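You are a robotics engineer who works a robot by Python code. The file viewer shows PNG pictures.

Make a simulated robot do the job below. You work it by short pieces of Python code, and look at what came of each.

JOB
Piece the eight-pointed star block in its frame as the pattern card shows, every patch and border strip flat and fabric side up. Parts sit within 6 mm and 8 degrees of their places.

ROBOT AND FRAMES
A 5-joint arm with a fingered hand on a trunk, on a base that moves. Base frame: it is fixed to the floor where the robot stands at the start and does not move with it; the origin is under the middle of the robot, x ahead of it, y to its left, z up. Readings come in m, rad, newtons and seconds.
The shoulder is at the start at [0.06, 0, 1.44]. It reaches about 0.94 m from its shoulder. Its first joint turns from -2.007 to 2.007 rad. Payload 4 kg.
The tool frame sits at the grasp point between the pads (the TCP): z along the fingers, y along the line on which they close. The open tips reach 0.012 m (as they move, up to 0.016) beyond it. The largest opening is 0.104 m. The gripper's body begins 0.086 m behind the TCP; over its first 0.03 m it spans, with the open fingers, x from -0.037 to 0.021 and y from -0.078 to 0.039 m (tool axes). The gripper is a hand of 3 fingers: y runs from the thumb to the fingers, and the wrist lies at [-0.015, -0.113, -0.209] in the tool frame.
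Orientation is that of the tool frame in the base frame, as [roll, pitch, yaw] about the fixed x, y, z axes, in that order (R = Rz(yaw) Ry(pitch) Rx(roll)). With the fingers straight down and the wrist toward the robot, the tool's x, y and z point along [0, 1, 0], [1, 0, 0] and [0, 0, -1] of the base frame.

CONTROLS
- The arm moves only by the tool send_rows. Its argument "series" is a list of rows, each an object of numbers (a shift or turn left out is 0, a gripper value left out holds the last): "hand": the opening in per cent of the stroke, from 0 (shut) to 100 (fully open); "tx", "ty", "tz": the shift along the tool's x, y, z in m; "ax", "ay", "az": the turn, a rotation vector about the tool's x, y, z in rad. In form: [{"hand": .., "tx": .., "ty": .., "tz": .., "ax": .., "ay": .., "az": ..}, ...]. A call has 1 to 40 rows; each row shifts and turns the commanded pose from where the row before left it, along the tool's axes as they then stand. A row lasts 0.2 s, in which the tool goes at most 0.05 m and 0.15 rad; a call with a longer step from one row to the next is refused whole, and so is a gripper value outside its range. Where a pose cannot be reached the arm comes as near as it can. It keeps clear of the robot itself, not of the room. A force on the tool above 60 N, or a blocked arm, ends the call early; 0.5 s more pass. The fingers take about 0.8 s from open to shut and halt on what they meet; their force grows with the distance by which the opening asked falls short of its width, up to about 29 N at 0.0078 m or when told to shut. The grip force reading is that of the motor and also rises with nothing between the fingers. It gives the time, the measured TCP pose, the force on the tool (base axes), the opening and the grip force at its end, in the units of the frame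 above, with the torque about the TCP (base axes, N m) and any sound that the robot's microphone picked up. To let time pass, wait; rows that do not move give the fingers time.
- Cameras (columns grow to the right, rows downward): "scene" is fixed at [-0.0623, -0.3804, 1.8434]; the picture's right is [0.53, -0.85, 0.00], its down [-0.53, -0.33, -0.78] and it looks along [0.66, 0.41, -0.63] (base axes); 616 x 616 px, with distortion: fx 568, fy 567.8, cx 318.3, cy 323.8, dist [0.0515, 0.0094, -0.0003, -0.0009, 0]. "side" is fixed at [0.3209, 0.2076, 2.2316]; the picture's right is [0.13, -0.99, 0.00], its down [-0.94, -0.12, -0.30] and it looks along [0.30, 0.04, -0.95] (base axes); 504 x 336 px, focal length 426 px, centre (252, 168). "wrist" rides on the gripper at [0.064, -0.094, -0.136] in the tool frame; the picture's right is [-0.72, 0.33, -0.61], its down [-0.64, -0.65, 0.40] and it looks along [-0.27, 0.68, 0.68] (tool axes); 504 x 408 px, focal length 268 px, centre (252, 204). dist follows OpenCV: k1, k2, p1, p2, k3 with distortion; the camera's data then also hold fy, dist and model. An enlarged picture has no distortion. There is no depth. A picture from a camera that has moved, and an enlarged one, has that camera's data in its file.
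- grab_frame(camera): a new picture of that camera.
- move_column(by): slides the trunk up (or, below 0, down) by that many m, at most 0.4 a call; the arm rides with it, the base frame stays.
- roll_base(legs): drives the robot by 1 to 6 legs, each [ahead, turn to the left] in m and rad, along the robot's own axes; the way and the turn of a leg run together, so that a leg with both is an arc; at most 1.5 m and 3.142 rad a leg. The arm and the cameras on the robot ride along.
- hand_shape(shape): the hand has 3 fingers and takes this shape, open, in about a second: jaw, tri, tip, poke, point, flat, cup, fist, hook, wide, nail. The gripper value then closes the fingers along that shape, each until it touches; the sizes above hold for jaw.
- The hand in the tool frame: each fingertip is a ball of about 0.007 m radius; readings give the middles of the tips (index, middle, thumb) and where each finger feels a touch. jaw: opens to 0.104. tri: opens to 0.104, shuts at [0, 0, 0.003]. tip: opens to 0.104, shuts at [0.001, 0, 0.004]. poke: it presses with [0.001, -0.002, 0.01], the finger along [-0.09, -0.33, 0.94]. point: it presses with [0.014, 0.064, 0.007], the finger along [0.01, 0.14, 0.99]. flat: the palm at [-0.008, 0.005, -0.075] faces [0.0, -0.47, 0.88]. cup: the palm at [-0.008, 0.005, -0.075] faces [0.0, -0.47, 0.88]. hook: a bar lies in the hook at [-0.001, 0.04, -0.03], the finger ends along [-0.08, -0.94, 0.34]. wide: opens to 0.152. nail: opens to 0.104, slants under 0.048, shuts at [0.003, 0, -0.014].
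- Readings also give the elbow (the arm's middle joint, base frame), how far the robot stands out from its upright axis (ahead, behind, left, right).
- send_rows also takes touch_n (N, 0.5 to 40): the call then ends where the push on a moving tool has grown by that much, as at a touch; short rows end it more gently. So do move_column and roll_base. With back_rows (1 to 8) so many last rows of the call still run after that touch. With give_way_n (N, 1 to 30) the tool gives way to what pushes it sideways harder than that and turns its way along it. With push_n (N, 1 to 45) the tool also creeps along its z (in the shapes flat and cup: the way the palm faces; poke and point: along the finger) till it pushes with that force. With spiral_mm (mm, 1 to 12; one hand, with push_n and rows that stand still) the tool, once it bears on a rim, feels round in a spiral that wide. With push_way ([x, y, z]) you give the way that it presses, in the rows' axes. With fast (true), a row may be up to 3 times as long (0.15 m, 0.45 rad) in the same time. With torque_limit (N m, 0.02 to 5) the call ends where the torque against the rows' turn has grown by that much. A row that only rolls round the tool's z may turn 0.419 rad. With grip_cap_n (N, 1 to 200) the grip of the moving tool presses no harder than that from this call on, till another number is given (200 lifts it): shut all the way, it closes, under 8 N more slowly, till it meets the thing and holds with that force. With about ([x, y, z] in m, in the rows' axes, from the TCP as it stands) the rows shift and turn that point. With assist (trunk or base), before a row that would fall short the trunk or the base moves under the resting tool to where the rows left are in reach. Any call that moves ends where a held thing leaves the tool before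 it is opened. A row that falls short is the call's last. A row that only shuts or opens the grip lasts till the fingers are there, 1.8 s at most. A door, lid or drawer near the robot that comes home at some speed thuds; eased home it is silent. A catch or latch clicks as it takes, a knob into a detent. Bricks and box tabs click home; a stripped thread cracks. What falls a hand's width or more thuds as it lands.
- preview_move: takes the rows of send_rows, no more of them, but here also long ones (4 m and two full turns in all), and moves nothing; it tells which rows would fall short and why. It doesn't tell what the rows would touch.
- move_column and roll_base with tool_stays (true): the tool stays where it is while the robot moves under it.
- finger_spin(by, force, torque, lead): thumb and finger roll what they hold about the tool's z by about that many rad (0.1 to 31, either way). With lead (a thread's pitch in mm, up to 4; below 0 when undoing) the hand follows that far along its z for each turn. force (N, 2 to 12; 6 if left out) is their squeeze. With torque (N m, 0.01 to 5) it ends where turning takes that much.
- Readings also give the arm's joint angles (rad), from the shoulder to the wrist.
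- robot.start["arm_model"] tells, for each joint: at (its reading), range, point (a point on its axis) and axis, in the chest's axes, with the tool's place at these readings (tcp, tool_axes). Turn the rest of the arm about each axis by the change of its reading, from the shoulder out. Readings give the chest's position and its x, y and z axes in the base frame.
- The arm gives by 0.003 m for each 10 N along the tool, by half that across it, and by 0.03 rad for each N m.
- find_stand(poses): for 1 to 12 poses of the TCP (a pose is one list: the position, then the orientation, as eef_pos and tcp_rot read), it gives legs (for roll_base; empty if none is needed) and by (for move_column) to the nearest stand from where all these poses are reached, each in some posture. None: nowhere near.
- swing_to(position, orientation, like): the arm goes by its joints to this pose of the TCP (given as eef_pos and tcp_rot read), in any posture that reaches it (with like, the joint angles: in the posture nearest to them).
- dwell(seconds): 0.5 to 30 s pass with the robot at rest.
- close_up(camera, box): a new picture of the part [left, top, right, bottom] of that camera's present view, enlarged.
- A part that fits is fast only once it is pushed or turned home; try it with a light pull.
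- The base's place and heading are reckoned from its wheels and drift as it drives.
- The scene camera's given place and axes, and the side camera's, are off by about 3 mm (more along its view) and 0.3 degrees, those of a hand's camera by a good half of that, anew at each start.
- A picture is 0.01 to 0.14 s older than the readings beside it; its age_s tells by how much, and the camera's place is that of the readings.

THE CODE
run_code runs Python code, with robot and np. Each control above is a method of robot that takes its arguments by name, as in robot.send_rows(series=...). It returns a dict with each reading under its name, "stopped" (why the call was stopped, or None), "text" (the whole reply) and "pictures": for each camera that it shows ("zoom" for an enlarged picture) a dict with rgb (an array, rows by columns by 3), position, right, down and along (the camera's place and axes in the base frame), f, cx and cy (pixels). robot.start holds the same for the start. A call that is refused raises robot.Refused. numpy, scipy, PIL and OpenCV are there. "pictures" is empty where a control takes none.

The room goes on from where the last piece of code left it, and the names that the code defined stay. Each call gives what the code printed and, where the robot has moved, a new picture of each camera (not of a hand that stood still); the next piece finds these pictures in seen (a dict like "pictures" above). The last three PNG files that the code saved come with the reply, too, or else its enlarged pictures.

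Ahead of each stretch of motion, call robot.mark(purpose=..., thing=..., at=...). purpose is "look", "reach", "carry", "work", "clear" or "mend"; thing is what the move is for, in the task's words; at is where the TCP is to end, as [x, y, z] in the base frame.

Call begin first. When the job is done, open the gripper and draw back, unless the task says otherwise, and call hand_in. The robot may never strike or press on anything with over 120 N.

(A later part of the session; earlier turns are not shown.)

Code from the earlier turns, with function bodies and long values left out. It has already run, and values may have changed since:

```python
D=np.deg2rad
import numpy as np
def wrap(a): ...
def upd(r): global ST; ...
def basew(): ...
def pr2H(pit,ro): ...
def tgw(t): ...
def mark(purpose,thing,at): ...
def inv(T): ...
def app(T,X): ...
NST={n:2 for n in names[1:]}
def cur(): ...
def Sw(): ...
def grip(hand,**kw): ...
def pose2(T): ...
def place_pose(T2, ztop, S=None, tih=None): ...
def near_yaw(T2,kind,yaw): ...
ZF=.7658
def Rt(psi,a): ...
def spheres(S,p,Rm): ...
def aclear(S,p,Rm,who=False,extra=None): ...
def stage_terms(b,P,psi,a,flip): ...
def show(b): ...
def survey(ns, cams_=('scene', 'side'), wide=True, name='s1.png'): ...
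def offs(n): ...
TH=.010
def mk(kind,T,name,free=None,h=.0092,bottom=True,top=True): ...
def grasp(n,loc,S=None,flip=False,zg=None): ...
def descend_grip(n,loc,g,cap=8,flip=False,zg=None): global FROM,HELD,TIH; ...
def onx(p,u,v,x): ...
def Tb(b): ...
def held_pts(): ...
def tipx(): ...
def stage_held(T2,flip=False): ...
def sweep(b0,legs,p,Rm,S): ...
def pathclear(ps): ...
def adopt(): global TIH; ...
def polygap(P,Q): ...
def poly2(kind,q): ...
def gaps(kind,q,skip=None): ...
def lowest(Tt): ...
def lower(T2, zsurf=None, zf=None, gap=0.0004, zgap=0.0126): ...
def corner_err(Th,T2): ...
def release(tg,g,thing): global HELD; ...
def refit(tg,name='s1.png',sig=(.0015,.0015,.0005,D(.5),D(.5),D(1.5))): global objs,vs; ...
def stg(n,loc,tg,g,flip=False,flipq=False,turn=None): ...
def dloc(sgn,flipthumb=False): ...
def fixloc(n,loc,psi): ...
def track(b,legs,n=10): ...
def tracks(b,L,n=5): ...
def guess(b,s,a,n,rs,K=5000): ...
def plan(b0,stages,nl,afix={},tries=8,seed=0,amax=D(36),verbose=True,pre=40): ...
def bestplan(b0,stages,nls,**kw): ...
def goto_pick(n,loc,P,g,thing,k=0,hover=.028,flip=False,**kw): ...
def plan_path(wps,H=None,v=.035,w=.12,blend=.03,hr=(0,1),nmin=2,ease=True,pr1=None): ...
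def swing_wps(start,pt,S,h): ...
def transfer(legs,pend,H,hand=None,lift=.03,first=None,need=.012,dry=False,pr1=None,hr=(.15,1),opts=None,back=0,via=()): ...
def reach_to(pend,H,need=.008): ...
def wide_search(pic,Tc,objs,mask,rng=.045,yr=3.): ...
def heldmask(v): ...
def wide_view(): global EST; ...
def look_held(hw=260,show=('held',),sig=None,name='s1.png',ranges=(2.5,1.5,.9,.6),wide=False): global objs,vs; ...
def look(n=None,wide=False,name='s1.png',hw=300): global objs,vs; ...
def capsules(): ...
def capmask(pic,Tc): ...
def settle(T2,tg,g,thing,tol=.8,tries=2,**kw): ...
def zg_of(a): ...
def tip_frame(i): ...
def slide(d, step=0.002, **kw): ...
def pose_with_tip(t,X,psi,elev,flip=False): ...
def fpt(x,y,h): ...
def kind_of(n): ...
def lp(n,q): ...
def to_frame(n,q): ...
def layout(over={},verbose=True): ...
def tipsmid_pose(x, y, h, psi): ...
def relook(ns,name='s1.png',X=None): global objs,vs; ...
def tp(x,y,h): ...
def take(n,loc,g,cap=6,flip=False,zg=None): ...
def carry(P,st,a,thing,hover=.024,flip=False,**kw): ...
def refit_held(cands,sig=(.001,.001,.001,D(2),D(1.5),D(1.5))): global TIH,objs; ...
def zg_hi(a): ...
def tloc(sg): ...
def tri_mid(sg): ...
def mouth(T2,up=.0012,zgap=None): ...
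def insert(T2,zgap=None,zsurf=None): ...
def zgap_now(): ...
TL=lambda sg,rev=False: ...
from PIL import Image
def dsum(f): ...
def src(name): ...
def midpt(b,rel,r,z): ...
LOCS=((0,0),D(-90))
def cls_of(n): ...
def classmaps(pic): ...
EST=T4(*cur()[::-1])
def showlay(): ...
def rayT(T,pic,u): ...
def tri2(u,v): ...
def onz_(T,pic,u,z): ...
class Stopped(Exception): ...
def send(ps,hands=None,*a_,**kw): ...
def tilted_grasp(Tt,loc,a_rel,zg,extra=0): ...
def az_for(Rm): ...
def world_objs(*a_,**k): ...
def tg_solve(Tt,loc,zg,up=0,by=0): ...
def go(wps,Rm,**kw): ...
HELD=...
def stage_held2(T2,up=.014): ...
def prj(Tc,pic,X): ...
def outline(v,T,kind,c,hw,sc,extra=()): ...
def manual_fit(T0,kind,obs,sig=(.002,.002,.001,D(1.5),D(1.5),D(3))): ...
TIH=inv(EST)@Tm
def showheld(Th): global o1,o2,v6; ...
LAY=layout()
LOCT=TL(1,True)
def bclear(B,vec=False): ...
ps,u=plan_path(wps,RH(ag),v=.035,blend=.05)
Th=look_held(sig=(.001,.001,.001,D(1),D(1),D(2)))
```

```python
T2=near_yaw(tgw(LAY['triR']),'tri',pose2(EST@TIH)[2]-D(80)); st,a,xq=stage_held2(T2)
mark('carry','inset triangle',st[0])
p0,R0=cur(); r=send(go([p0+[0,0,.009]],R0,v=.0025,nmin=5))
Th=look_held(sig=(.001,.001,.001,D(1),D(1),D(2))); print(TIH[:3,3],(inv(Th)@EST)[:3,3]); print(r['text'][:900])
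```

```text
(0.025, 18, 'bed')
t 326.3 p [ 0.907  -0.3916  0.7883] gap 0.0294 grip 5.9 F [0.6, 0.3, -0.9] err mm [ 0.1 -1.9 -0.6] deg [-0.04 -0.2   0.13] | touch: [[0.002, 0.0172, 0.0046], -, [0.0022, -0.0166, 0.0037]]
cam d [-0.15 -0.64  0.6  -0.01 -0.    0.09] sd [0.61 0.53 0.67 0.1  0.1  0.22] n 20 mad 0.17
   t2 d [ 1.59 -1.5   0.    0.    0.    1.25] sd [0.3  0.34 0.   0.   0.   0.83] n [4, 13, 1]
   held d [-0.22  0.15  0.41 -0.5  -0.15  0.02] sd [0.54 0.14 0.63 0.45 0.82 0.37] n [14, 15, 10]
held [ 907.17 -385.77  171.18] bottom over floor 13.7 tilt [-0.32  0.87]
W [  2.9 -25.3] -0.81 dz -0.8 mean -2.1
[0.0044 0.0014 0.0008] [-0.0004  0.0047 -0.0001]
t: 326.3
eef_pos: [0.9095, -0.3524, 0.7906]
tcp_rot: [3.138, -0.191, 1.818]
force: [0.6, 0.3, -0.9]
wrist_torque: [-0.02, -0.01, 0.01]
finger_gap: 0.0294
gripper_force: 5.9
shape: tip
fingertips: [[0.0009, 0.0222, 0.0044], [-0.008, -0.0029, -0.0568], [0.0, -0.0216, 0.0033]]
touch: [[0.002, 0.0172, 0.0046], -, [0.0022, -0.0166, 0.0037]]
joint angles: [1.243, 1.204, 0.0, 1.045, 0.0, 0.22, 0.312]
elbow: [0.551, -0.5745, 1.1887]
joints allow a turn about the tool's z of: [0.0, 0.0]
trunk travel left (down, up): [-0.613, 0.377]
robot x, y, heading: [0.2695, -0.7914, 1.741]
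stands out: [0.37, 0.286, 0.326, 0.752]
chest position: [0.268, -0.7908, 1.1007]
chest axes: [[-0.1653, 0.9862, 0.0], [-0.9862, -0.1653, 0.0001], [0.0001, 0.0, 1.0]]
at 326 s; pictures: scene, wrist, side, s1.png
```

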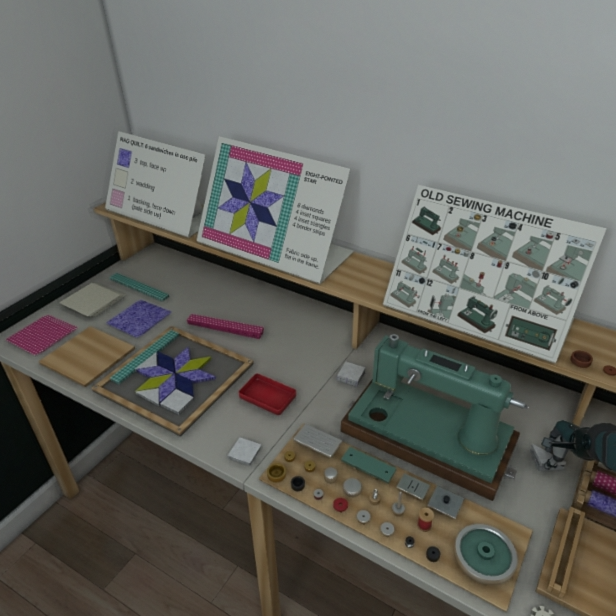

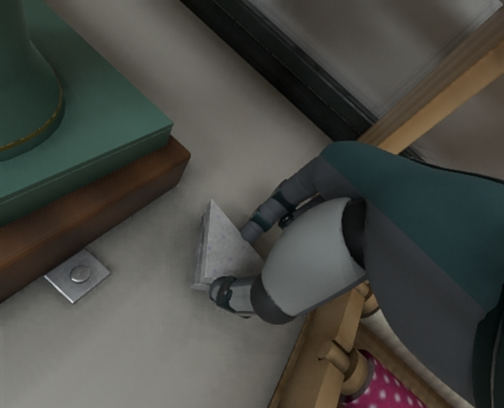

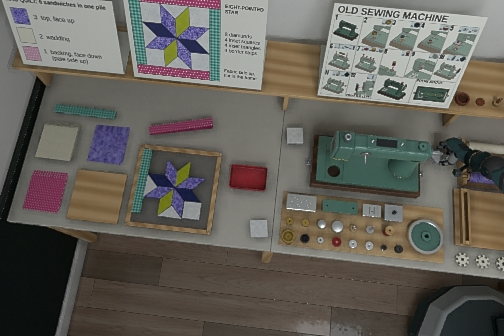

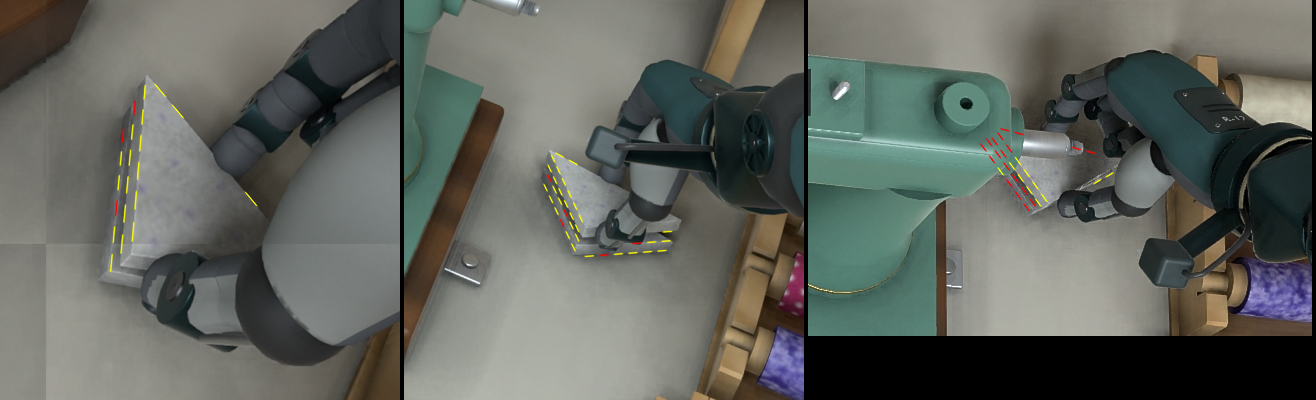

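```python
LAY=layout(); showlay()
T2=near_yaw(tgw(LAY['triR']),'tri',pose2(EST@TIH)[2]-D(80)); print(gaps('tri',T2)); st,a,xq=stage_held2(T2); st=(st[0],wrap(st[1]),st[2],st[3]); print(st,np.degrees(a),np.degrees(xq))
P=bestplan(basew(),[st],[[2],[3]],afix={'h':a},tries=6,pre=30); print(bclear(P['B'][0][0],True).ravel())
p0,_=cur(); S=Sw(); u_=(p0-S)[:2]/np.linalg.norm((p0-S)[:2])
FIRST=[p0+[0,0,.03],np.r_[p0[:2]-.06*u_,.862],np.r_[p0[:2]-.2*u_,.872]]
for dz in [.05,.06,.07]:
  for bk in [0,15,30]:
    try: print(dz,bk,end=' '); transfer(P['legs'][0],st[0]+[0,0,.016],pr2H(xq[1],xq[2]),pr1=xq[1:],first=FIRST,dry=True,opts=[(0,dz)],back=D(bk),hr=(.5,1))
    except Exception as e: pass
Image.fromarray(np.zeros((8,8,3),np.uint8)).save('s.png')
```

```text
tightest [(('stN', 'triN'), -0.91), (('stN', 'rim'), -0.77), (('stN', 'rim'), -0.24), (('stF', 'rim'), 0.52), (('stR', 'rim'), 0.58), (('stR', 'rim'), 0.6), (('sqFR', 'k6'), 0.79)]
{'sqFL': ([73.1, 71.9], 0.3), 'sqNL': ([-74.2, 72.5], 0.5), 'sqFR': ([74.0, -73.3], 0.5), 'triF': ([89.1, -0.9], 180.3), 'triR': ([-0.1, -89.3], 90.1), 'stF': ([119.5, -16.0], 90.1), 'stN': ([-120.7, 15.7], 269.9), 'stR': ([-15.5, -119.6], 0.0)}
{'k6': 1.22, 'k5': 1.28, 'sqNR': 2.9}
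(array([0.6697, 0.4428, 0.7897]), np.float64(-1.1645206621799347), 'h', False) 11.941127355991172 [-51.367   51.4483  19.3632]
[2] cost 1.99 a {'h': 12} [(0.99, -5), (0.62, -41)] -> (0.32 0.74 h52) al-51 r0.34
[3] cost 2.10 a {'h': 12} [(0.9, -4), (0.49, -24), (0.22, -17)] -> (0.32 0.74 h52) al-51 r0.34
[0.2623 0.0711 0.0704 0.045  0.0814 0.4686]
0.05 0 transfer (0, 0.05) (0.019, 17, 'rack') (0.027, 14, 'rack') rows 14 legs [(0.99, -5.1), (0.617, -40.9)]
0.05 15 transfer (0, 0.05) (0.019, 17, 'rack') (0.027, 14, 'rack') rows 11 legs [(0.99, -5.1), (0.617, -40.9)]
0.05 30 transfer (0, 0.05) (0.019, 17, 'rack') (0.027, 14, 'rack') rows 10 legs [(0.99, -5.1), (0.617, -40.9)]
0.06 0 transfer (0, 0.06) (0.019, 17, 'rack') (0.037, 14, 'rack') rows 14 legs [(0.99, -5.1), (0.617, -40.9)]
0.06 15 transfer (0, 0.06) (0.019, 17, 'rack') (0.037, 14, 'rack') rows 11 legs [(0.99, -5.1), (0.617, -40.9)]
0.06 30 transfer (0, 0.06) (0.019, 17, 'rack') (0.037, 14, 'rack') rows 10 legs [(0.99, -5.1), (0.617, -40.9)]
0.07 0 transfer (0, 0.07) (0.019, 17, 'rack') (0.047, 14, 'rack') rows 14 legs [(0.99, -5.1), (0.617, -40.9)]
0.07 15 transfer (0, 0.07) (0.019, 17, 'rack') (0.047, 14, 'rack') rows 11 legs [(0.99, -5.1), (0.617, -40.9)]
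0.07 30 transfer (0, 0.07) (0.019, 17, 'rack') (0.047, 14, 'rack') rows 10 legs [(0.99, -5.1), (0.617, -40.9)]
at 326 s; pictures: s.png
```

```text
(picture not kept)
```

```python
mark('carry','inset triangle',st[0])
transfer(P['legs'][0],st[0]+[0,0,.016],pr2H(xq[1],xq[2]),pr1=xq[1:],first=FIRST,opts=[(0,.062)],hr=(.5,1))
Th=look_held(wide=True,sig=(.002,.002,.001,D(2),D(1.5),D(2.5))); print(TIH[:3,3],(inv(Th)@EST)[:3,3]); print('tilt needed',place_pose(T2,ZF+TH)[2],T2,basew(),bclear(basew(),True).ravel())
```

```text
transfer (0, 0.062) (0.019, 17, 'rack') (0.039, 14, 'rack') rows 14 legs [(0.99, -5.1), (0.617, -40.9)]
t 329.6 p [ 0.7175 -0.7763  0.8659] gap 0.0313 grip 5.9 F [-0.2, -0.3, 0.8] err mm [ 1.4  2.3 -1.8] deg [ 0.06 -0.3   0.16] | touch: [[0.0018, 0.0183, 0.0043], -, [0.0028, -0.0163, 0.0034]]
t 337.8 p [0.6764 0.4251 0.8669] gap 0.0303 grip 5.8 F [0.3, 0.6, 0.1] | touch: [[0.0009, 0.0183, 0.0043], -, [0.0034, -0.0168, 0.0027]]
base [0.3238 0.7193] 53.4
wide [-11.2  20.2] -0.0 score 203 of 816 pts
cam d [ 0.8  -0.31 -1.67 -0.11  0.09  0.07] sd [0.29 0.26 0.19 0.05 0.05 0.04] n 172 mad 0.20
W [-6.8 -6.7] -0.73 dz -2.8 mean -2.1
cam d [-0.19  0.23 -0.1  -0.05 -0.01  0.07] sd [0.15 0.18 0.12 0.04 0.03 0.02] n 186 mad 0.21
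   held d [ 1.6   0.16 -1.32  1.84  0.9  -1.72] sd [0.19 0.14 0.19 0.56 0.86 0.3 ] n [14, 10, 1]
held [671.36 444.    90.26] bottom over floor 88.4 tilt [-1.45 -1.19]
W [-6.3 -7.4] -0.66 dz -2.8 mean -2.1
[0.0043 0.003  0.0021] [0.0009 0.0054 0.0013]
tilt needed [ 0.9392 -1.1104] [0.6743 0.4432 1.5911] [0.3126 0.7381 0.9344] [0.2626 0.0798 0.0753 0.0548 0.0924 0.4576]
at 338 s; pictures: scene, wrist, side, s1.png
```

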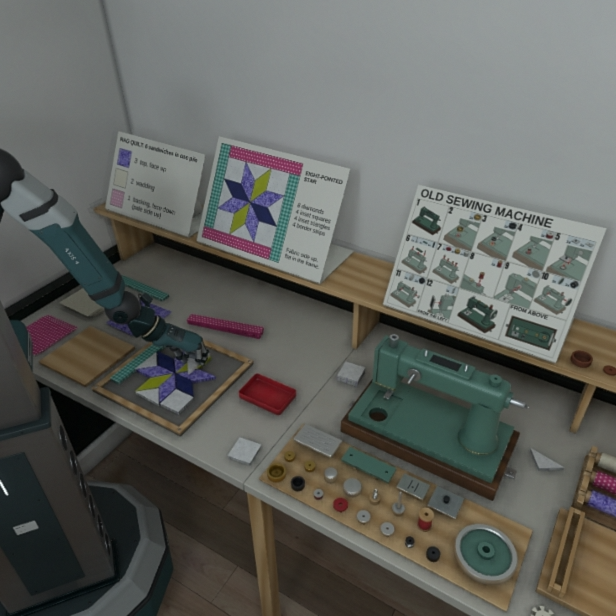

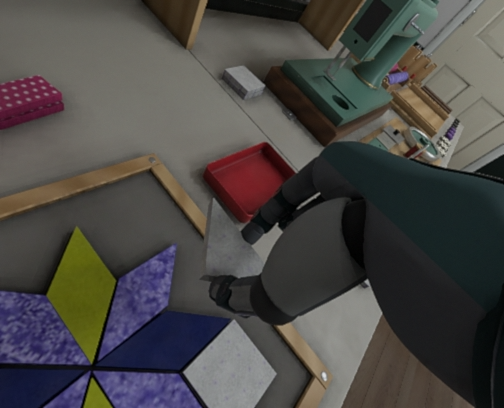

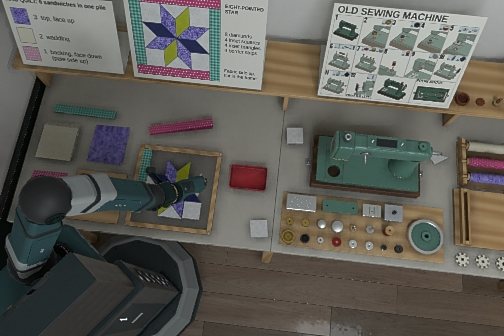

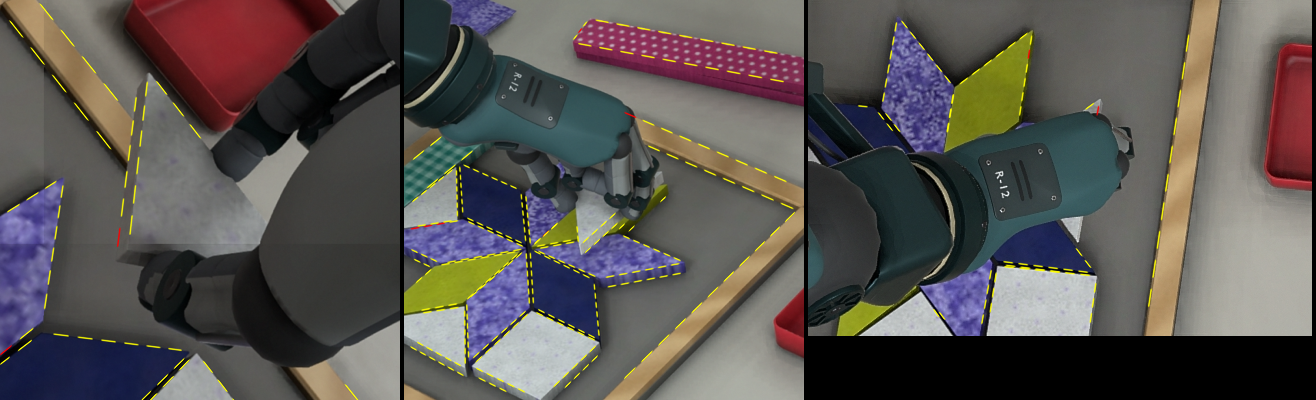

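```python
survey(['t2'],name='s2.png')
Th=mouth(T2,up=.003,zgap=.0165)
```

```text
t2 d [-0.11 -0.23  0.    0.    0.    0.56] sd [0.06 0.08 0.   0.   0.   0.14] n [29, 20]
t2 [ 0.9108 -0.3856] 169.15
tilt [ 0.94 -1.11] tile ends 5.3 mm up
t 339.1 p [0.6704 0.4429 0.7935] gap 0.0288 grip 6.3 F [0.7, -0.8, -0.6] err mm [ 1.5 -1.1  1.2] deg [ 0.37 -0.11 -0.2 ] | touch: [[0.0009, 0.0185, 0.004], -, [0.0016, -0.0169, 0.0043]]
cam d [ 0.5  -0.01  0.02  0.15  0.04 -0.3 ] sd [0.1  0.1  0.08 0.03 0.02 0.02] n 179 mad 0.21
   pk d [-0.34  0.83  0.    0.    0.   -0.17] sd [0.37 0.19 0.   0.   0.   0.22] n [6, 1, 0]
   held d [-0.06 -0.1  -0.34 -0.53 -0.56  1.35] sd [0.15 0.12 0.17 0.46 0.67 0.22] n [14, 10, 1]
held [674.34 443.38  92.19] bottom over floor 14.9 tilt [-0.84 -0.43]
W [-7.4 -5.3] -0.76 dz -2.5 mean -2.1
corner err 0.92 {'k6': 1.31, 'k5': 0.84, 'sqNR': 3.14} lowest corner over tops 4.2 TCP over tops 16.4
at 339 s; pictures: scene, wrist, side, s2.png, s1.png
```

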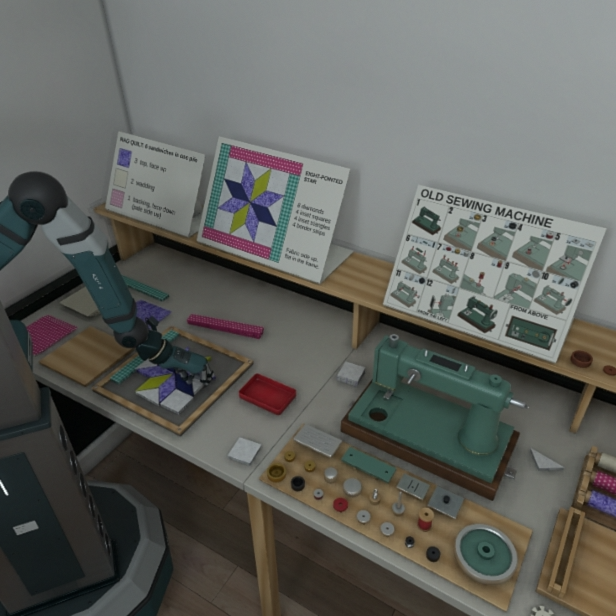

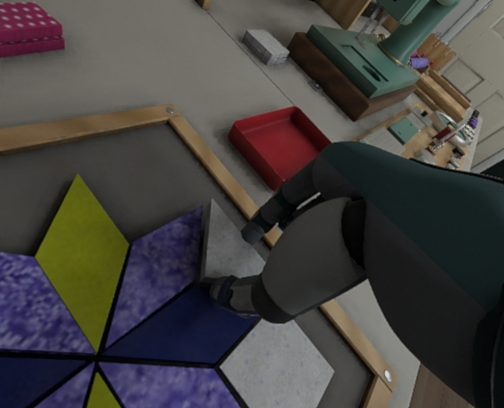

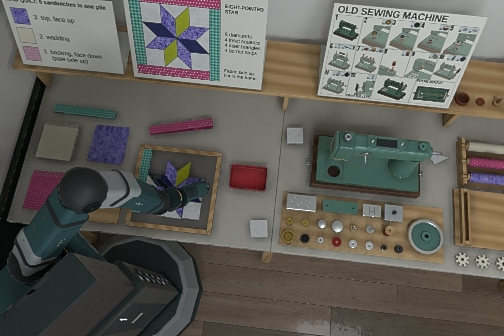

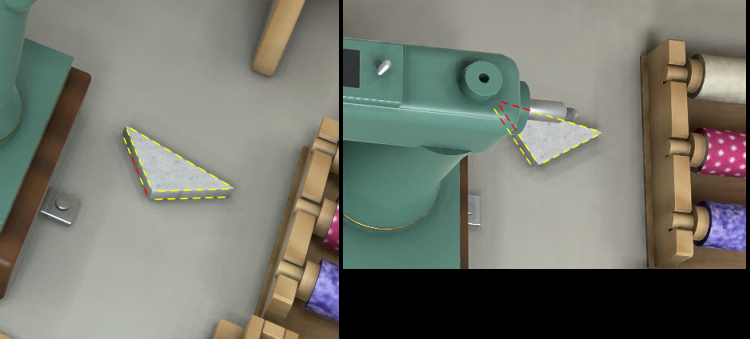

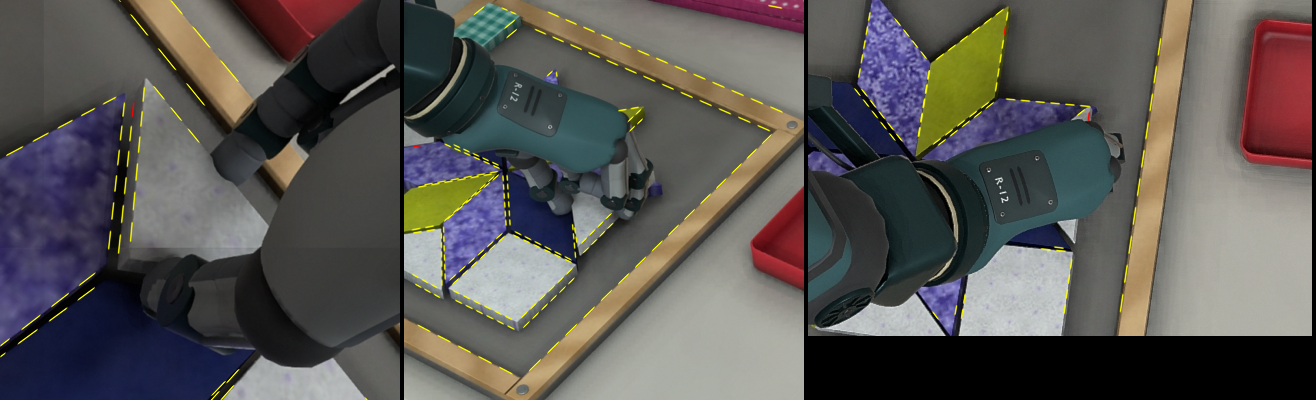

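```python
T2b=T2+np.r_[.0004*EST[:2,1]/np.linalg.norm(EST[:2,1]),0]; print(gaps('tri',T2b))
Th=insert(T2b,zgap=.0134)
gp=gaps(HELD,pose2(Th))
if min(gp.values())>0.8:
    release('triR',.040,'inset triangle')
```

```text
{'k6': 1.37, 'k5': 1.66, 'sqNR': 3.05}
tilt [ 1.12 -1.33] tile ends 11.9 mm up
t 339.8 p [0.6708 0.4435 0.7903] gap 0.0288 grip 5.8 F [-0.2, -0.6, -0.8] err mm [ 1.6 -0.2  1.1] deg [-0.46 -0.12  0.57] | touch: [[0.0002, 0.0182, 0.0033], -, [0.0019, -0.018, 0.0042]]
cam d [-0.65  1.23 -0.38 -0.35  0.09  0.38] sd [0.11 0.1  0.09 0.03 0.03 0.03] n 177 mad 0.21
   held d [-0.01 -0.04 -0.1  -0.14 -0.48  0.12] sd [0.15 0.11 0.17 0.47 0.66 0.22] n [15, 10, 1]
held [674.51 443.24  91.76] bottom over floor 12.2 tilt [-1.32 -0.22]
W [-8.6 -5.3] -0.82 dz -2.5 mean -2.0
corner err 0.81 {'k6': 1.27, 'k5': 1.2, 'sqNR': 3.2} lowest corner over tops 1.2 TCP over tops 13.8
t 341.0 p [0.6701 0.4429 0.7905] gap 0.0394 grip 0.2 F [0.7, -0.6, -0.5] err mm [ 0.9 -1.2  0.9] deg [-0.09 -0.09  0.05]
tips [0.0, 0.0262, 0.0046] [0.0004, -0.0283, 0.0028]
cam d [ 0.11  0.12 -0.04 -0.05  0.02  0.02] sd [0.11 0.09 0.08 0.03 0.03 0.03] n 175 mad 0.23
   triR d [ 0.09 -0.01 -0.21 -0.12 -0.15  0.7 ] sd [0.09 0.07 0.14 0.43 0.26 0.15] n [13, 15, 2]
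   pk d [-0.41  0.74  0.    0.    0.   -0.11] sd [0.37 0.19 0.   0.   0.   0.23] n [5, 0, 0]
W [-8.4 -5.4] -0.81 dz -2.5 mean -1.9
triR off [ 0.13 -1.01  1.38] z -0.2 tilt [-0.16  0.11] {'k6': 1.06, 'k5': 1.04, 'sqNR': 3.47}
at 341 s; pictures: scene, wrist, side, s1.png
```

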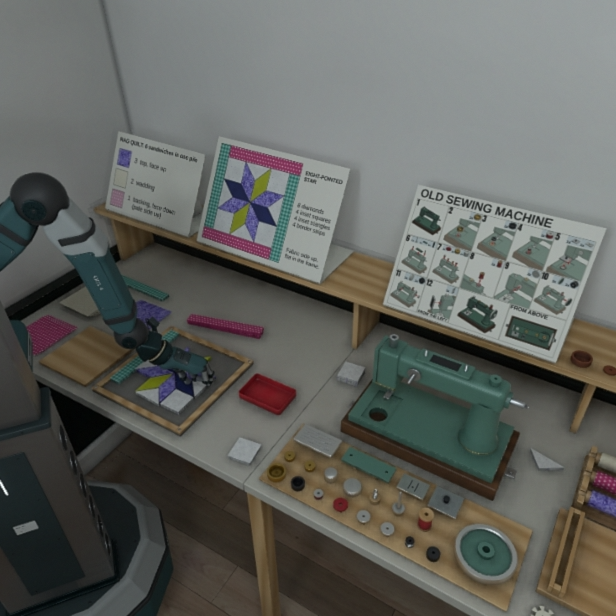

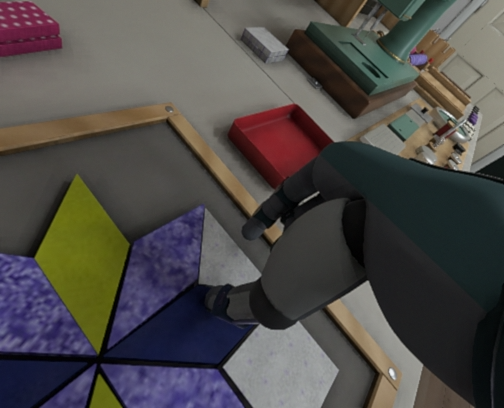

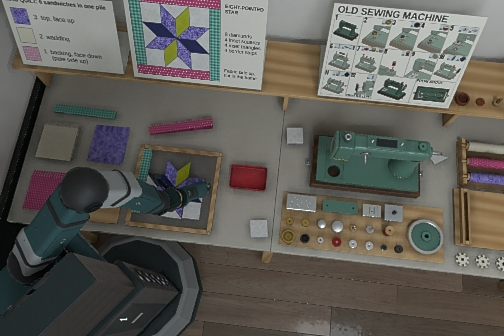

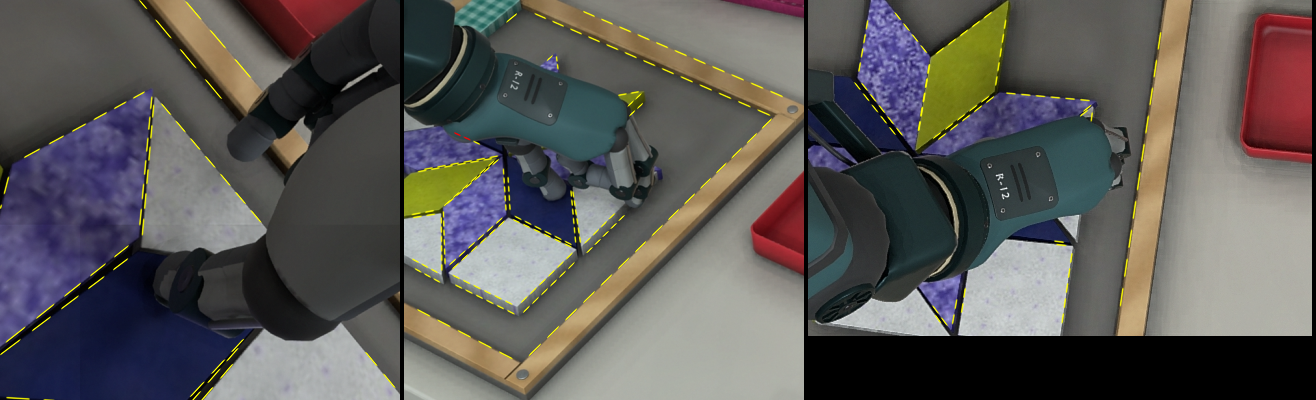

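```python
LAY=layout(); showlay()
for tg in ['sqNL','sqFL','sqFR']: print(tg,gaps('sq',tgw(LAY[tg])))
sa=stg('sq1',LOCS,'sqNL','s',turn=D(82))
P=bestplan(basew(),sa,[[1,1],[1,2]],tries=5,pre=25)
P=bestplan(basew(),sa,[[1,1],[1,2]],afix={'s':D(12)},tries=5,pre=25)
Image.fromarray(np.zeros((8,8,3),np.uint8)).save('s.png')
```

```text
tightest [(('stN', 'triN'), -0.91), (('stN', 'rim'), -0.77), (('stN', 'rim'), -0.24), (('stR', 'rim'), 0.44), (('stF', 'rim'), 0.52), (('stR', 'rim'), 0.55), (('stR', 'triR'), 0.59)]
{'sqFL': ([73.1, 71.9], 0.3), 'sqNL': ([-74.2, 72.5], 0.5), 'sqFR': ([74.0, -73.3], 0.5), 'triF': ([89.1, -0.9], 180.3), 'stF': ([119.5, -16.0], 90.1), 'stN': ([-120.7, 15.6], 269.9), 'stR': ([-15.5, -119.7], 0.0)}
sqNL {'k2': 2.16, 'stL': 1.39, 'k3': 1.54, 'triN': 3.59, 'triL': 1.29}
sqFL {'k0': 2.33, 'stL': 2.06, 'k1': 1.51}
sqFR {'k7': 1.58, 'k6': 0.67, 'triR': 3.67}
[1, 1] cost 0.84 a {'s': 8} [(-0.03, -19)] -> (0.29 0.72 h34) al-69 r0.46 | [(-0.43, 26)] -> (0.01 0.41 h60) al12 r0.46
[1, 2] cost 0.88 a {'s': 8} [(-0.03, -19)] -> (0.29 0.72 h34) al-69 r0.46 | [(-0.02, 26), (-0.31, 2)] -> (0.14 0.43 h63) al12 r0.33
[1, 1] cost 0.86 a {'s': 12} [(-0.08, -14)] -> (0.26 0.68 h39) al-65 r0.44 | [(-0.43, 25)] -> (-0.00 0.35 h64) al16 r0.48
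[1, 2] cost 0.90 a {'s': 12} [(-0.08, -14)] -> (0.26 0.68 h39) al-65 r0.44 | [(-0.02, 26), (-0.3, 2)] -> (0.13 0.39 h67) al16 r0.35
at 341 s; pictures: s.png
```

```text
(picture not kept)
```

```python
P=bestplan(basew(),sa,[[1,2]],afix={'s':D(12)},tries=5,pre=25)
goto_pick('sq1',LOCS,P,.073,'corner square',hover=.036)
look('sq1',wide=True)
```

```text
[1, 2] cost 0.90 a {'s': 12} [(-0.08, -14)] -> (0.26 0.68 h39) al-65 r0.44 | [(-0.02, 26), (-0.3, 2)] -> (0.13 0.39 h67) al16 r0.35
transfer (0, 0.02) (0.03, 14, 'tray') (0.03, 14, 'tray') rows 5 legs [(-0.076, -14.2)]
t 342.5 p [0.725  0.3595 0.8257] gap 0.0725 grip 0.0 F [-0.6, 1.3, 0.1] err mm [-1.4 -2.2 -0.4] deg [ 0.37  0.21 -0.32]
t 343.9 p [0.5699 0.2177 0.8255] gap 0.0725 grip 0.1 F [-0.3, -0.5, 0.0]
base [0.2624 0.687 ] 39.8
wide [-0.8  1.6] 1.6 score 24 of 126 pts
cam d [ 1.47 -2.84 -0.41 -0.   -0.02 -0.67] sd [0.84 0.66 0.51 0.11 0.12 0.33] n 19 mad 0.18
cam d [ 0.49 -0.24 -0.19 -0.    0.04 -0.31] sd [0.67 0.57 0.35 0.09 0.07 0.22] n 20 mad 0.11
   sq1 d [-0.22 -0.    0.    0.    0.    0.3 ] sd [0.44 0.49 0.   0.   0.   0.24] n [19]
W [ -6.  -13.5] -0.2 dz -2.2 mean -1.8
base [0.2573 0.6818] 40.4 clear [0.233 0.158 0.094 0.139]
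at 344 s; pictures: scene, wrist, side, s1.png
```

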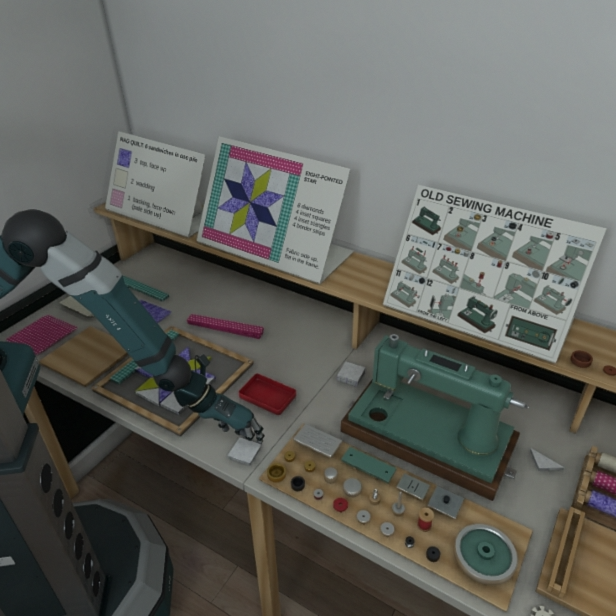

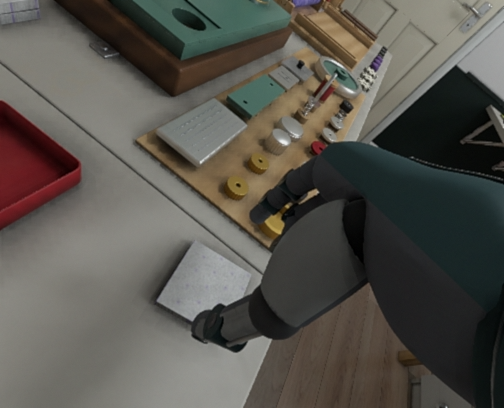

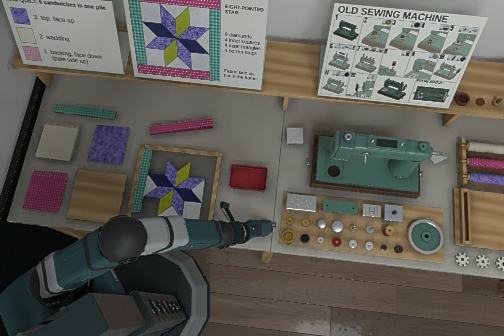

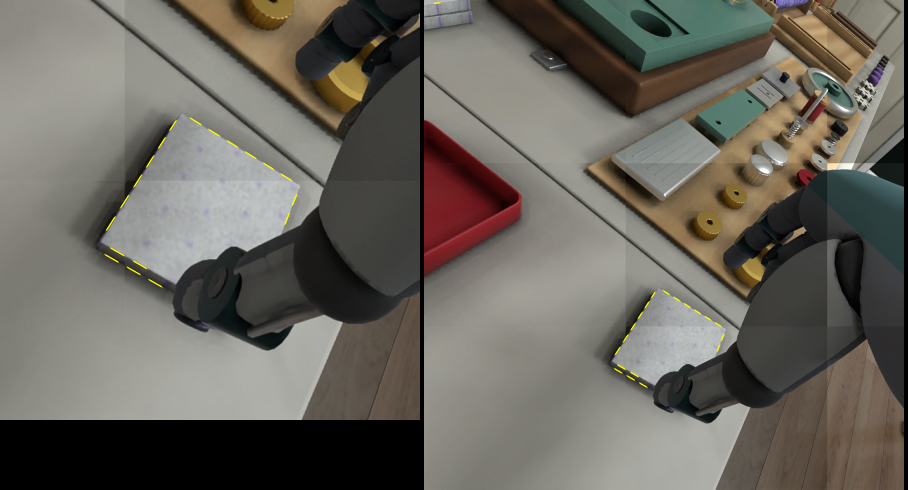

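```python
Th=take('sq1',LOCS,.073,zg=.0026)
print(TIH[:3,3],NST,(inv(Th)@EST)[:3,3]); print('tips in tile',app(inv(TIH),np.array(ST['r']['fingertips'])[[0,2]]))
```

```text
a 12.0 [[(7.2, 'sq1'), (198.2, 'frame'), (200.8, 'frame')], [(7.8, 'sq1'), (111.1, 'frame'), (112.6, 'frame')]] (0.021, 5, 'parts2')
t 345.6 p [0.5704 0.2164 0.7719] gap 0.0725 grip 0.0 F [0.2, -0.2, -0.8] err mm [ 1.4 -0.9  1.5] deg [-0.17 -0.17  0.07]
t 347.1 p [0.5701 0.2169 0.7718] gap 0.0525 grip 6.1 F [0.3, -1.0, -0.3] err mm [ 0.9 -0.2  1.2] deg [-0.15 -0.14  0.06] | touch: [[-0.0011, 0.0272, 0.004], -, [0.0001, -0.0309, 0.003]]
tips [-0.0008, 0.031, 0.0043] [0.0005, -0.0384, 0.0034]
cam d [ 0.86  1.1   0.48  0.   -0.01 -0.1 ] sd [0.49 0.37 0.59 0.1  0.1  0.22] n 10 mad 0.29
   held d [-2.76 -0.83 -0.03  0.06  0.47 -0.06] sd [0.24 0.06 0.39 0.51 0.3  0.2 ] n [10, 14, 8]
held [569.46 221.45   9.67] bottom over floor -7.6 tilt [ 0.01 -0.48]
W [ -6.9 -11.9] -0.29 dz -2.0 mean -2.0
[-0.0005 -0.0032  0.0028] {'sq1': 0, 'sq2': 2, 'p1': 0, 'p2': 0, 'g': 0, 'n': 0, 't1': 0, 't2': 1, 'pk': 2, 'tl': 1, 'tmp': 0} [-0.0001 -0.0032  0.0029]
tips in tile [[ 0.     -0.0342 -0.0012]
 [ 0.001   0.0352 -0.0007]]
at 347 s; pictures: scene, wrist, side, s1.png
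```

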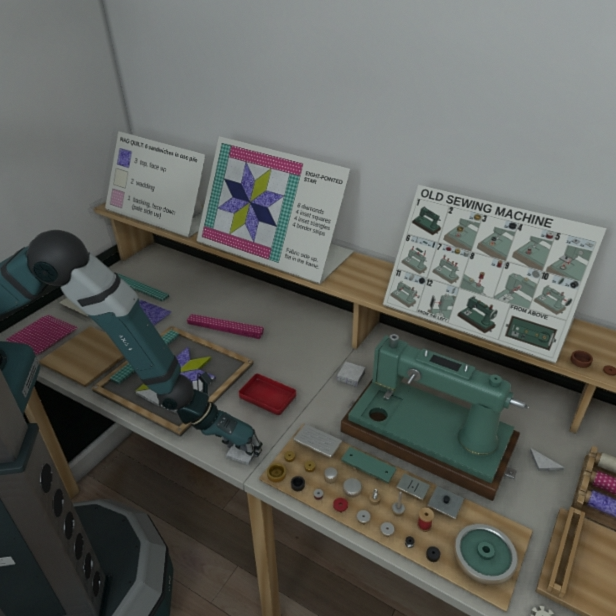

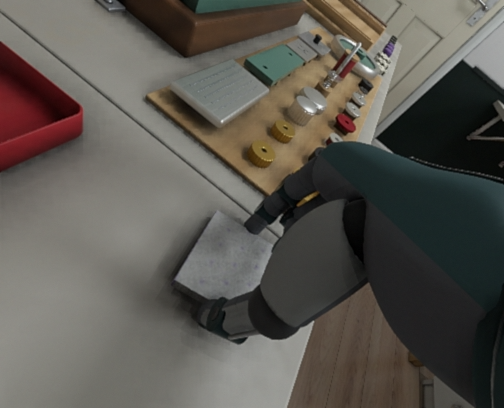

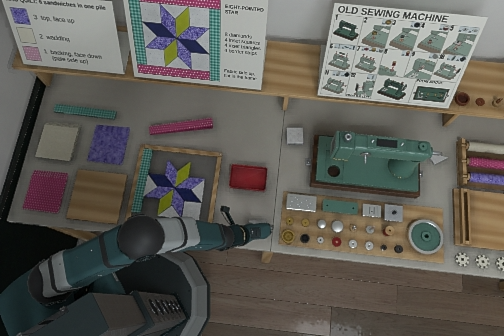

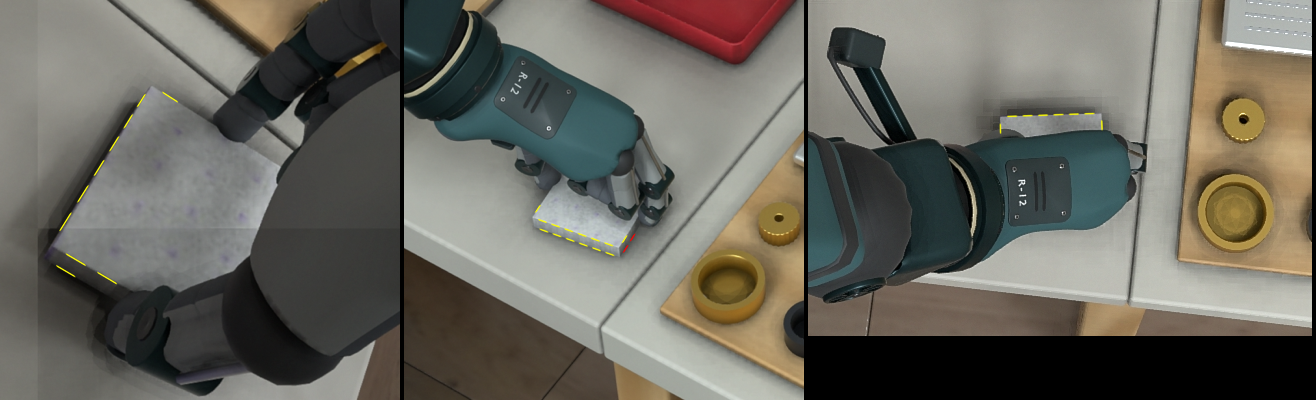

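```python
T2=near_yaw(tgw(LAY['sqNL']),'sq',pose2(EST@TIH)[2]+D(82)); print(np.degrees(T2[2]-pose2(EST@TIH)[2]),gaps('sq',T2))
st,a=stage_held(T2)
P=bestplan(basew(),[st],[[1],[2]],afix={'h':a},tries=5,pre=25)
Th=carry(P,st,a,'corner square')
```

```text
81.92056764017953 {'k2': 2.16, 'stL': 1.39, 'k3': 1.54, 'triN': 3.59, 'triL': 1.29}
[1] cost 0.63 a {'h': 12} [(-0.43, 25)] -> (-0.00 0.35 h64) al17 r0.49
[2] cost 0.66 a {'h': 12} [(-0.02, 26), (-0.31, 2)] -> (0.13 0.38 h68) al17 r0.36
transfer (0, 0) (0.014, 19, 'tray') (0.089, 3, 'shelf') rows 16 legs [(-0.428, 24.6)]
t 350.7 p [0.9103 0.6673 0.8051] gap 0.0536 grip 6.2 F [0.0, -0.1, -0.8] err mm [-1.3  0.1  0.3] deg [-0.03  0.11  0.21] | touch: [[-0.0007, 0.0267, 0.0036], -, [0.0001, -0.0321, 0.0029]]
t 353.6 p [0.6025 0.6071 0.8046] gap 0.0533 grip 5.6 F [-0.5, -0.3, 0.2] | touch: [[-0.0011, 0.0276, 0.0032], -, [0.0005, -0.0319, 0.0027]]
base [0.004  0.3543] 64.3
wide [-3. -3.] -0.6 score 235 of 1399 pts
cam d [-0.12  0.02 -0.16 -0.12 -0.    0.31] sd [0.13 0.24 0.24 0.05 0.04 0.03] n 160 mad 0.25
W [-12.  -12.2] -0.54 dz -2.3 mean -2.2
cam d [ 0.79  0.14 -0.22 -0.01  0.03 -0.02] sd [0.09 0.16 0.13 0.04 0.03 0.02] n 175 mad 0.26
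   held d [ 0.43  0.29 -0.08 -0.15 -0.43  0.52] sd [0.12 0.06 0.14 0.22 0.24 0.16] n [10, 19, 0]
held [597.44 604.7   91.79] bottom over floor 25.5 tilt [0.06 0.28]
W [-11.5 -11.9] -0.55 dz -2.5 mean -2.2
target [597.2261 603.6564  91.5889] tilt needed [-0.0931 -0.0275] in hand [-0.0002 -0.0028  0.0029] base [0.001  0.3543 1.1174] [0.2253 0.5738 0.4566 0.3553]
at 354 s; pictures: scene, wrist, side, s1.png
```

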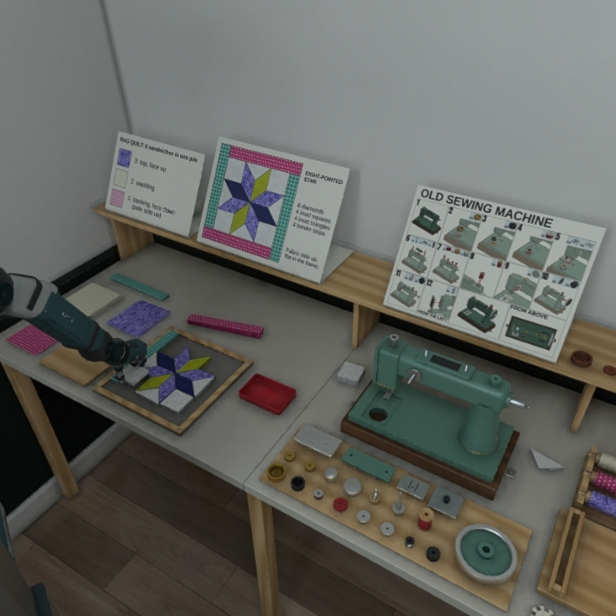

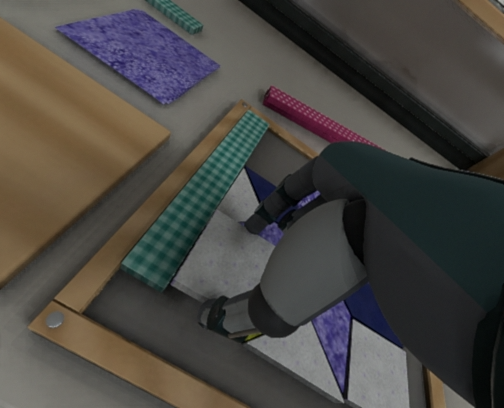

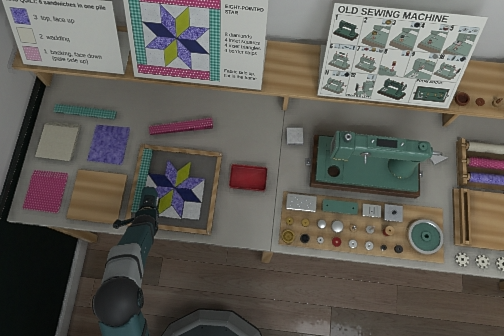

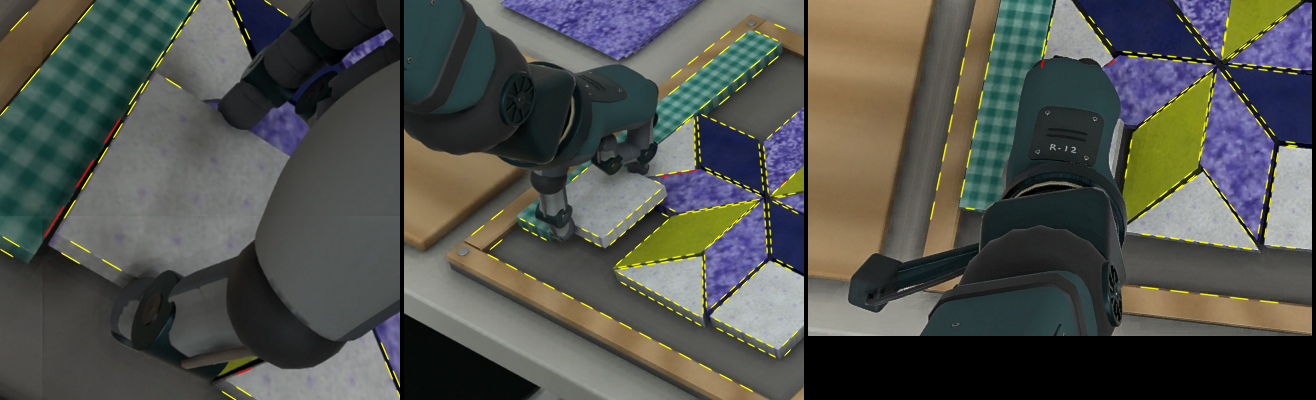

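```python
T2b=near_yaw(tgw(np.array([-.0740,.0726,D(.5)])),'sq',T2[2]); print(gaps('sq',T2b))
Th=mouth(T2b,up=.0003,zgap=.013)
gp=gaps(HELD,pose2(Th))
if min(gp.values())>0.7 and corner_err(Th,T2b)<1.1:
    release('sqNL',.066,'corner square')
```

```text
{'k2': 1.93, 'stL': 1.35, 'k3': 1.59, 'triN': 3.66, 'triL': 1.09}
tilt [-0.08 -0.02] tile ends 0.4 mm up
t 354.8 p [0.6002 0.6051 0.7886] gap 0.0530 grip 6.0 F [0.2, -0.2, 0.4] err mm [-0.1  1.7 -0.5] deg [-0.07  0.06  0.27] | touch: [[0.0011, 0.0265, 0.0036], -, [-0.0009, -0.0319, 0.0037]]
cam d [-0.18  0.54  0.05 -0.17  0.13  0.2 ] sd [0.09 0.17 0.12 0.04 0.03 0.02] n 170 mad 0.27
   held d [ 0.09  0.02 -0.16 -0.18 -0.47  1.95] sd [0.15 0.06 0.22 0.43 0.24 0.18] n [12, 17, 1]
held [597.12 604.4   93.77] bottom over floor 10.1 tilt [-0.36  0.43]
W [-10.8 -12.7] -0.53 dz -1.6 mean -2.3
corner err 2.31 {'k2': 1.52, 'stL': -0.44, 'k3': 1.43, 'triN': 3.99, 'triL': 2.42} lowest corner over tops -0.4 TCP over tops 13.1
at 355 s; pictures: scene, wrist, side, s1.png
```

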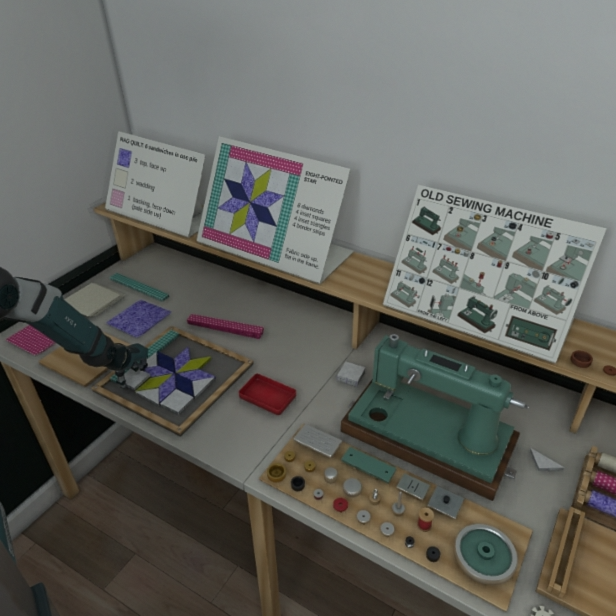

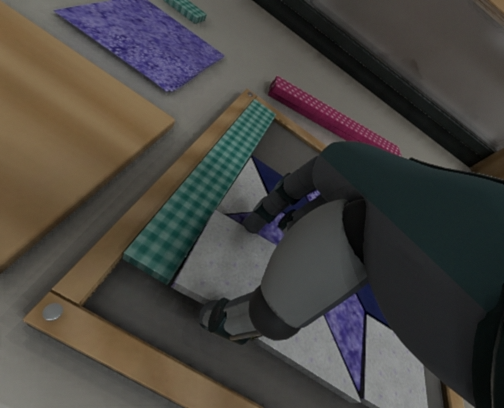

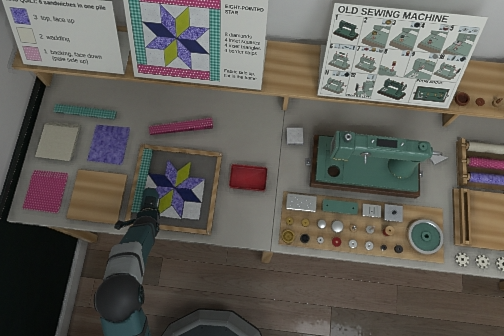

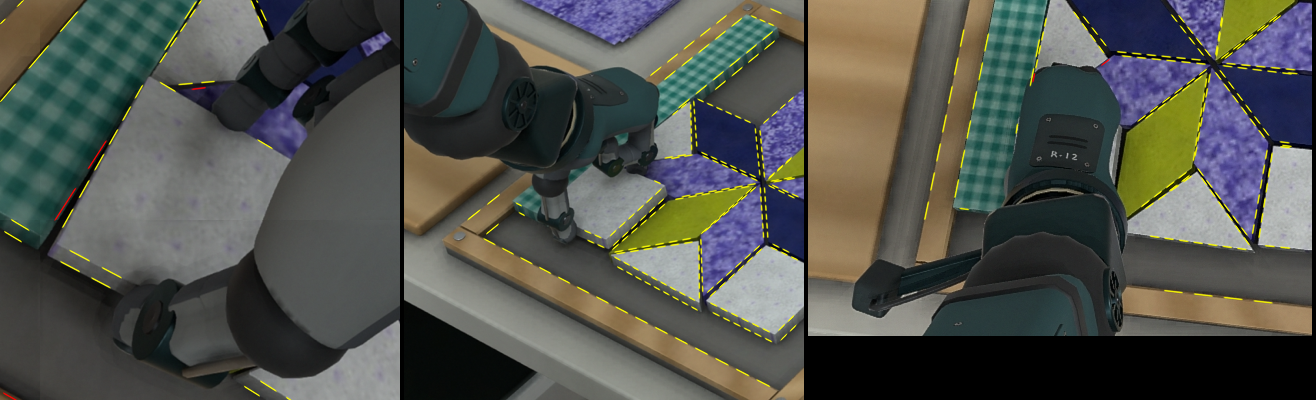

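```python
Th=insert(T2b,zgap=.013)
gp=gaps(HELD,pose2(Th))
if min(gp.values())>0.6 and corner_err(Th,T2b)<1.2:
    release('sqNL',.066,'corner square')
```

```text
tilt [1.06 0.32] tile ends 10.0 mm up
t 355.5 p [0.6018 0.6029 0.7901] gap 0.0533 grip 6.1 F [0.6, -0.4, 0.1] err mm [ 1.6 -0.3  1.3] deg [ 0.23 -0.1  -0.31] | touch: [[0.0017, 0.0271, 0.0039], -, [-0.0001, -0.0323, 0.0038]]
cam d [ 0.37  0.57 -0.19 -0.02 -0.1  -0.16] sd [0.08 0.15 0.1  0.03 0.02 0.02] n 174 mad 0.23
   held d [ 0.16  0.56 -0.03  0.39  0.05 -0.83] sd [0.13 0.06 0.2  0.32 0.23 0.16] n [11, 17, 4]
held [598.16 604.55  90.59] bottom over floor 9.9 tilt [ 0.25 -1.43]
W [ -9.4 -14. ] -0.37 dz -2.8 mean -2.3
corner err 1.80 {'k2': 0.77, 'stL': 0.59, 'k3': 1.93, 'triL': -0.01} lowest corner over tops -1.0 TCP over tops 13.0
at 355 s; pictures: scene, wrist, side, s1.png
```

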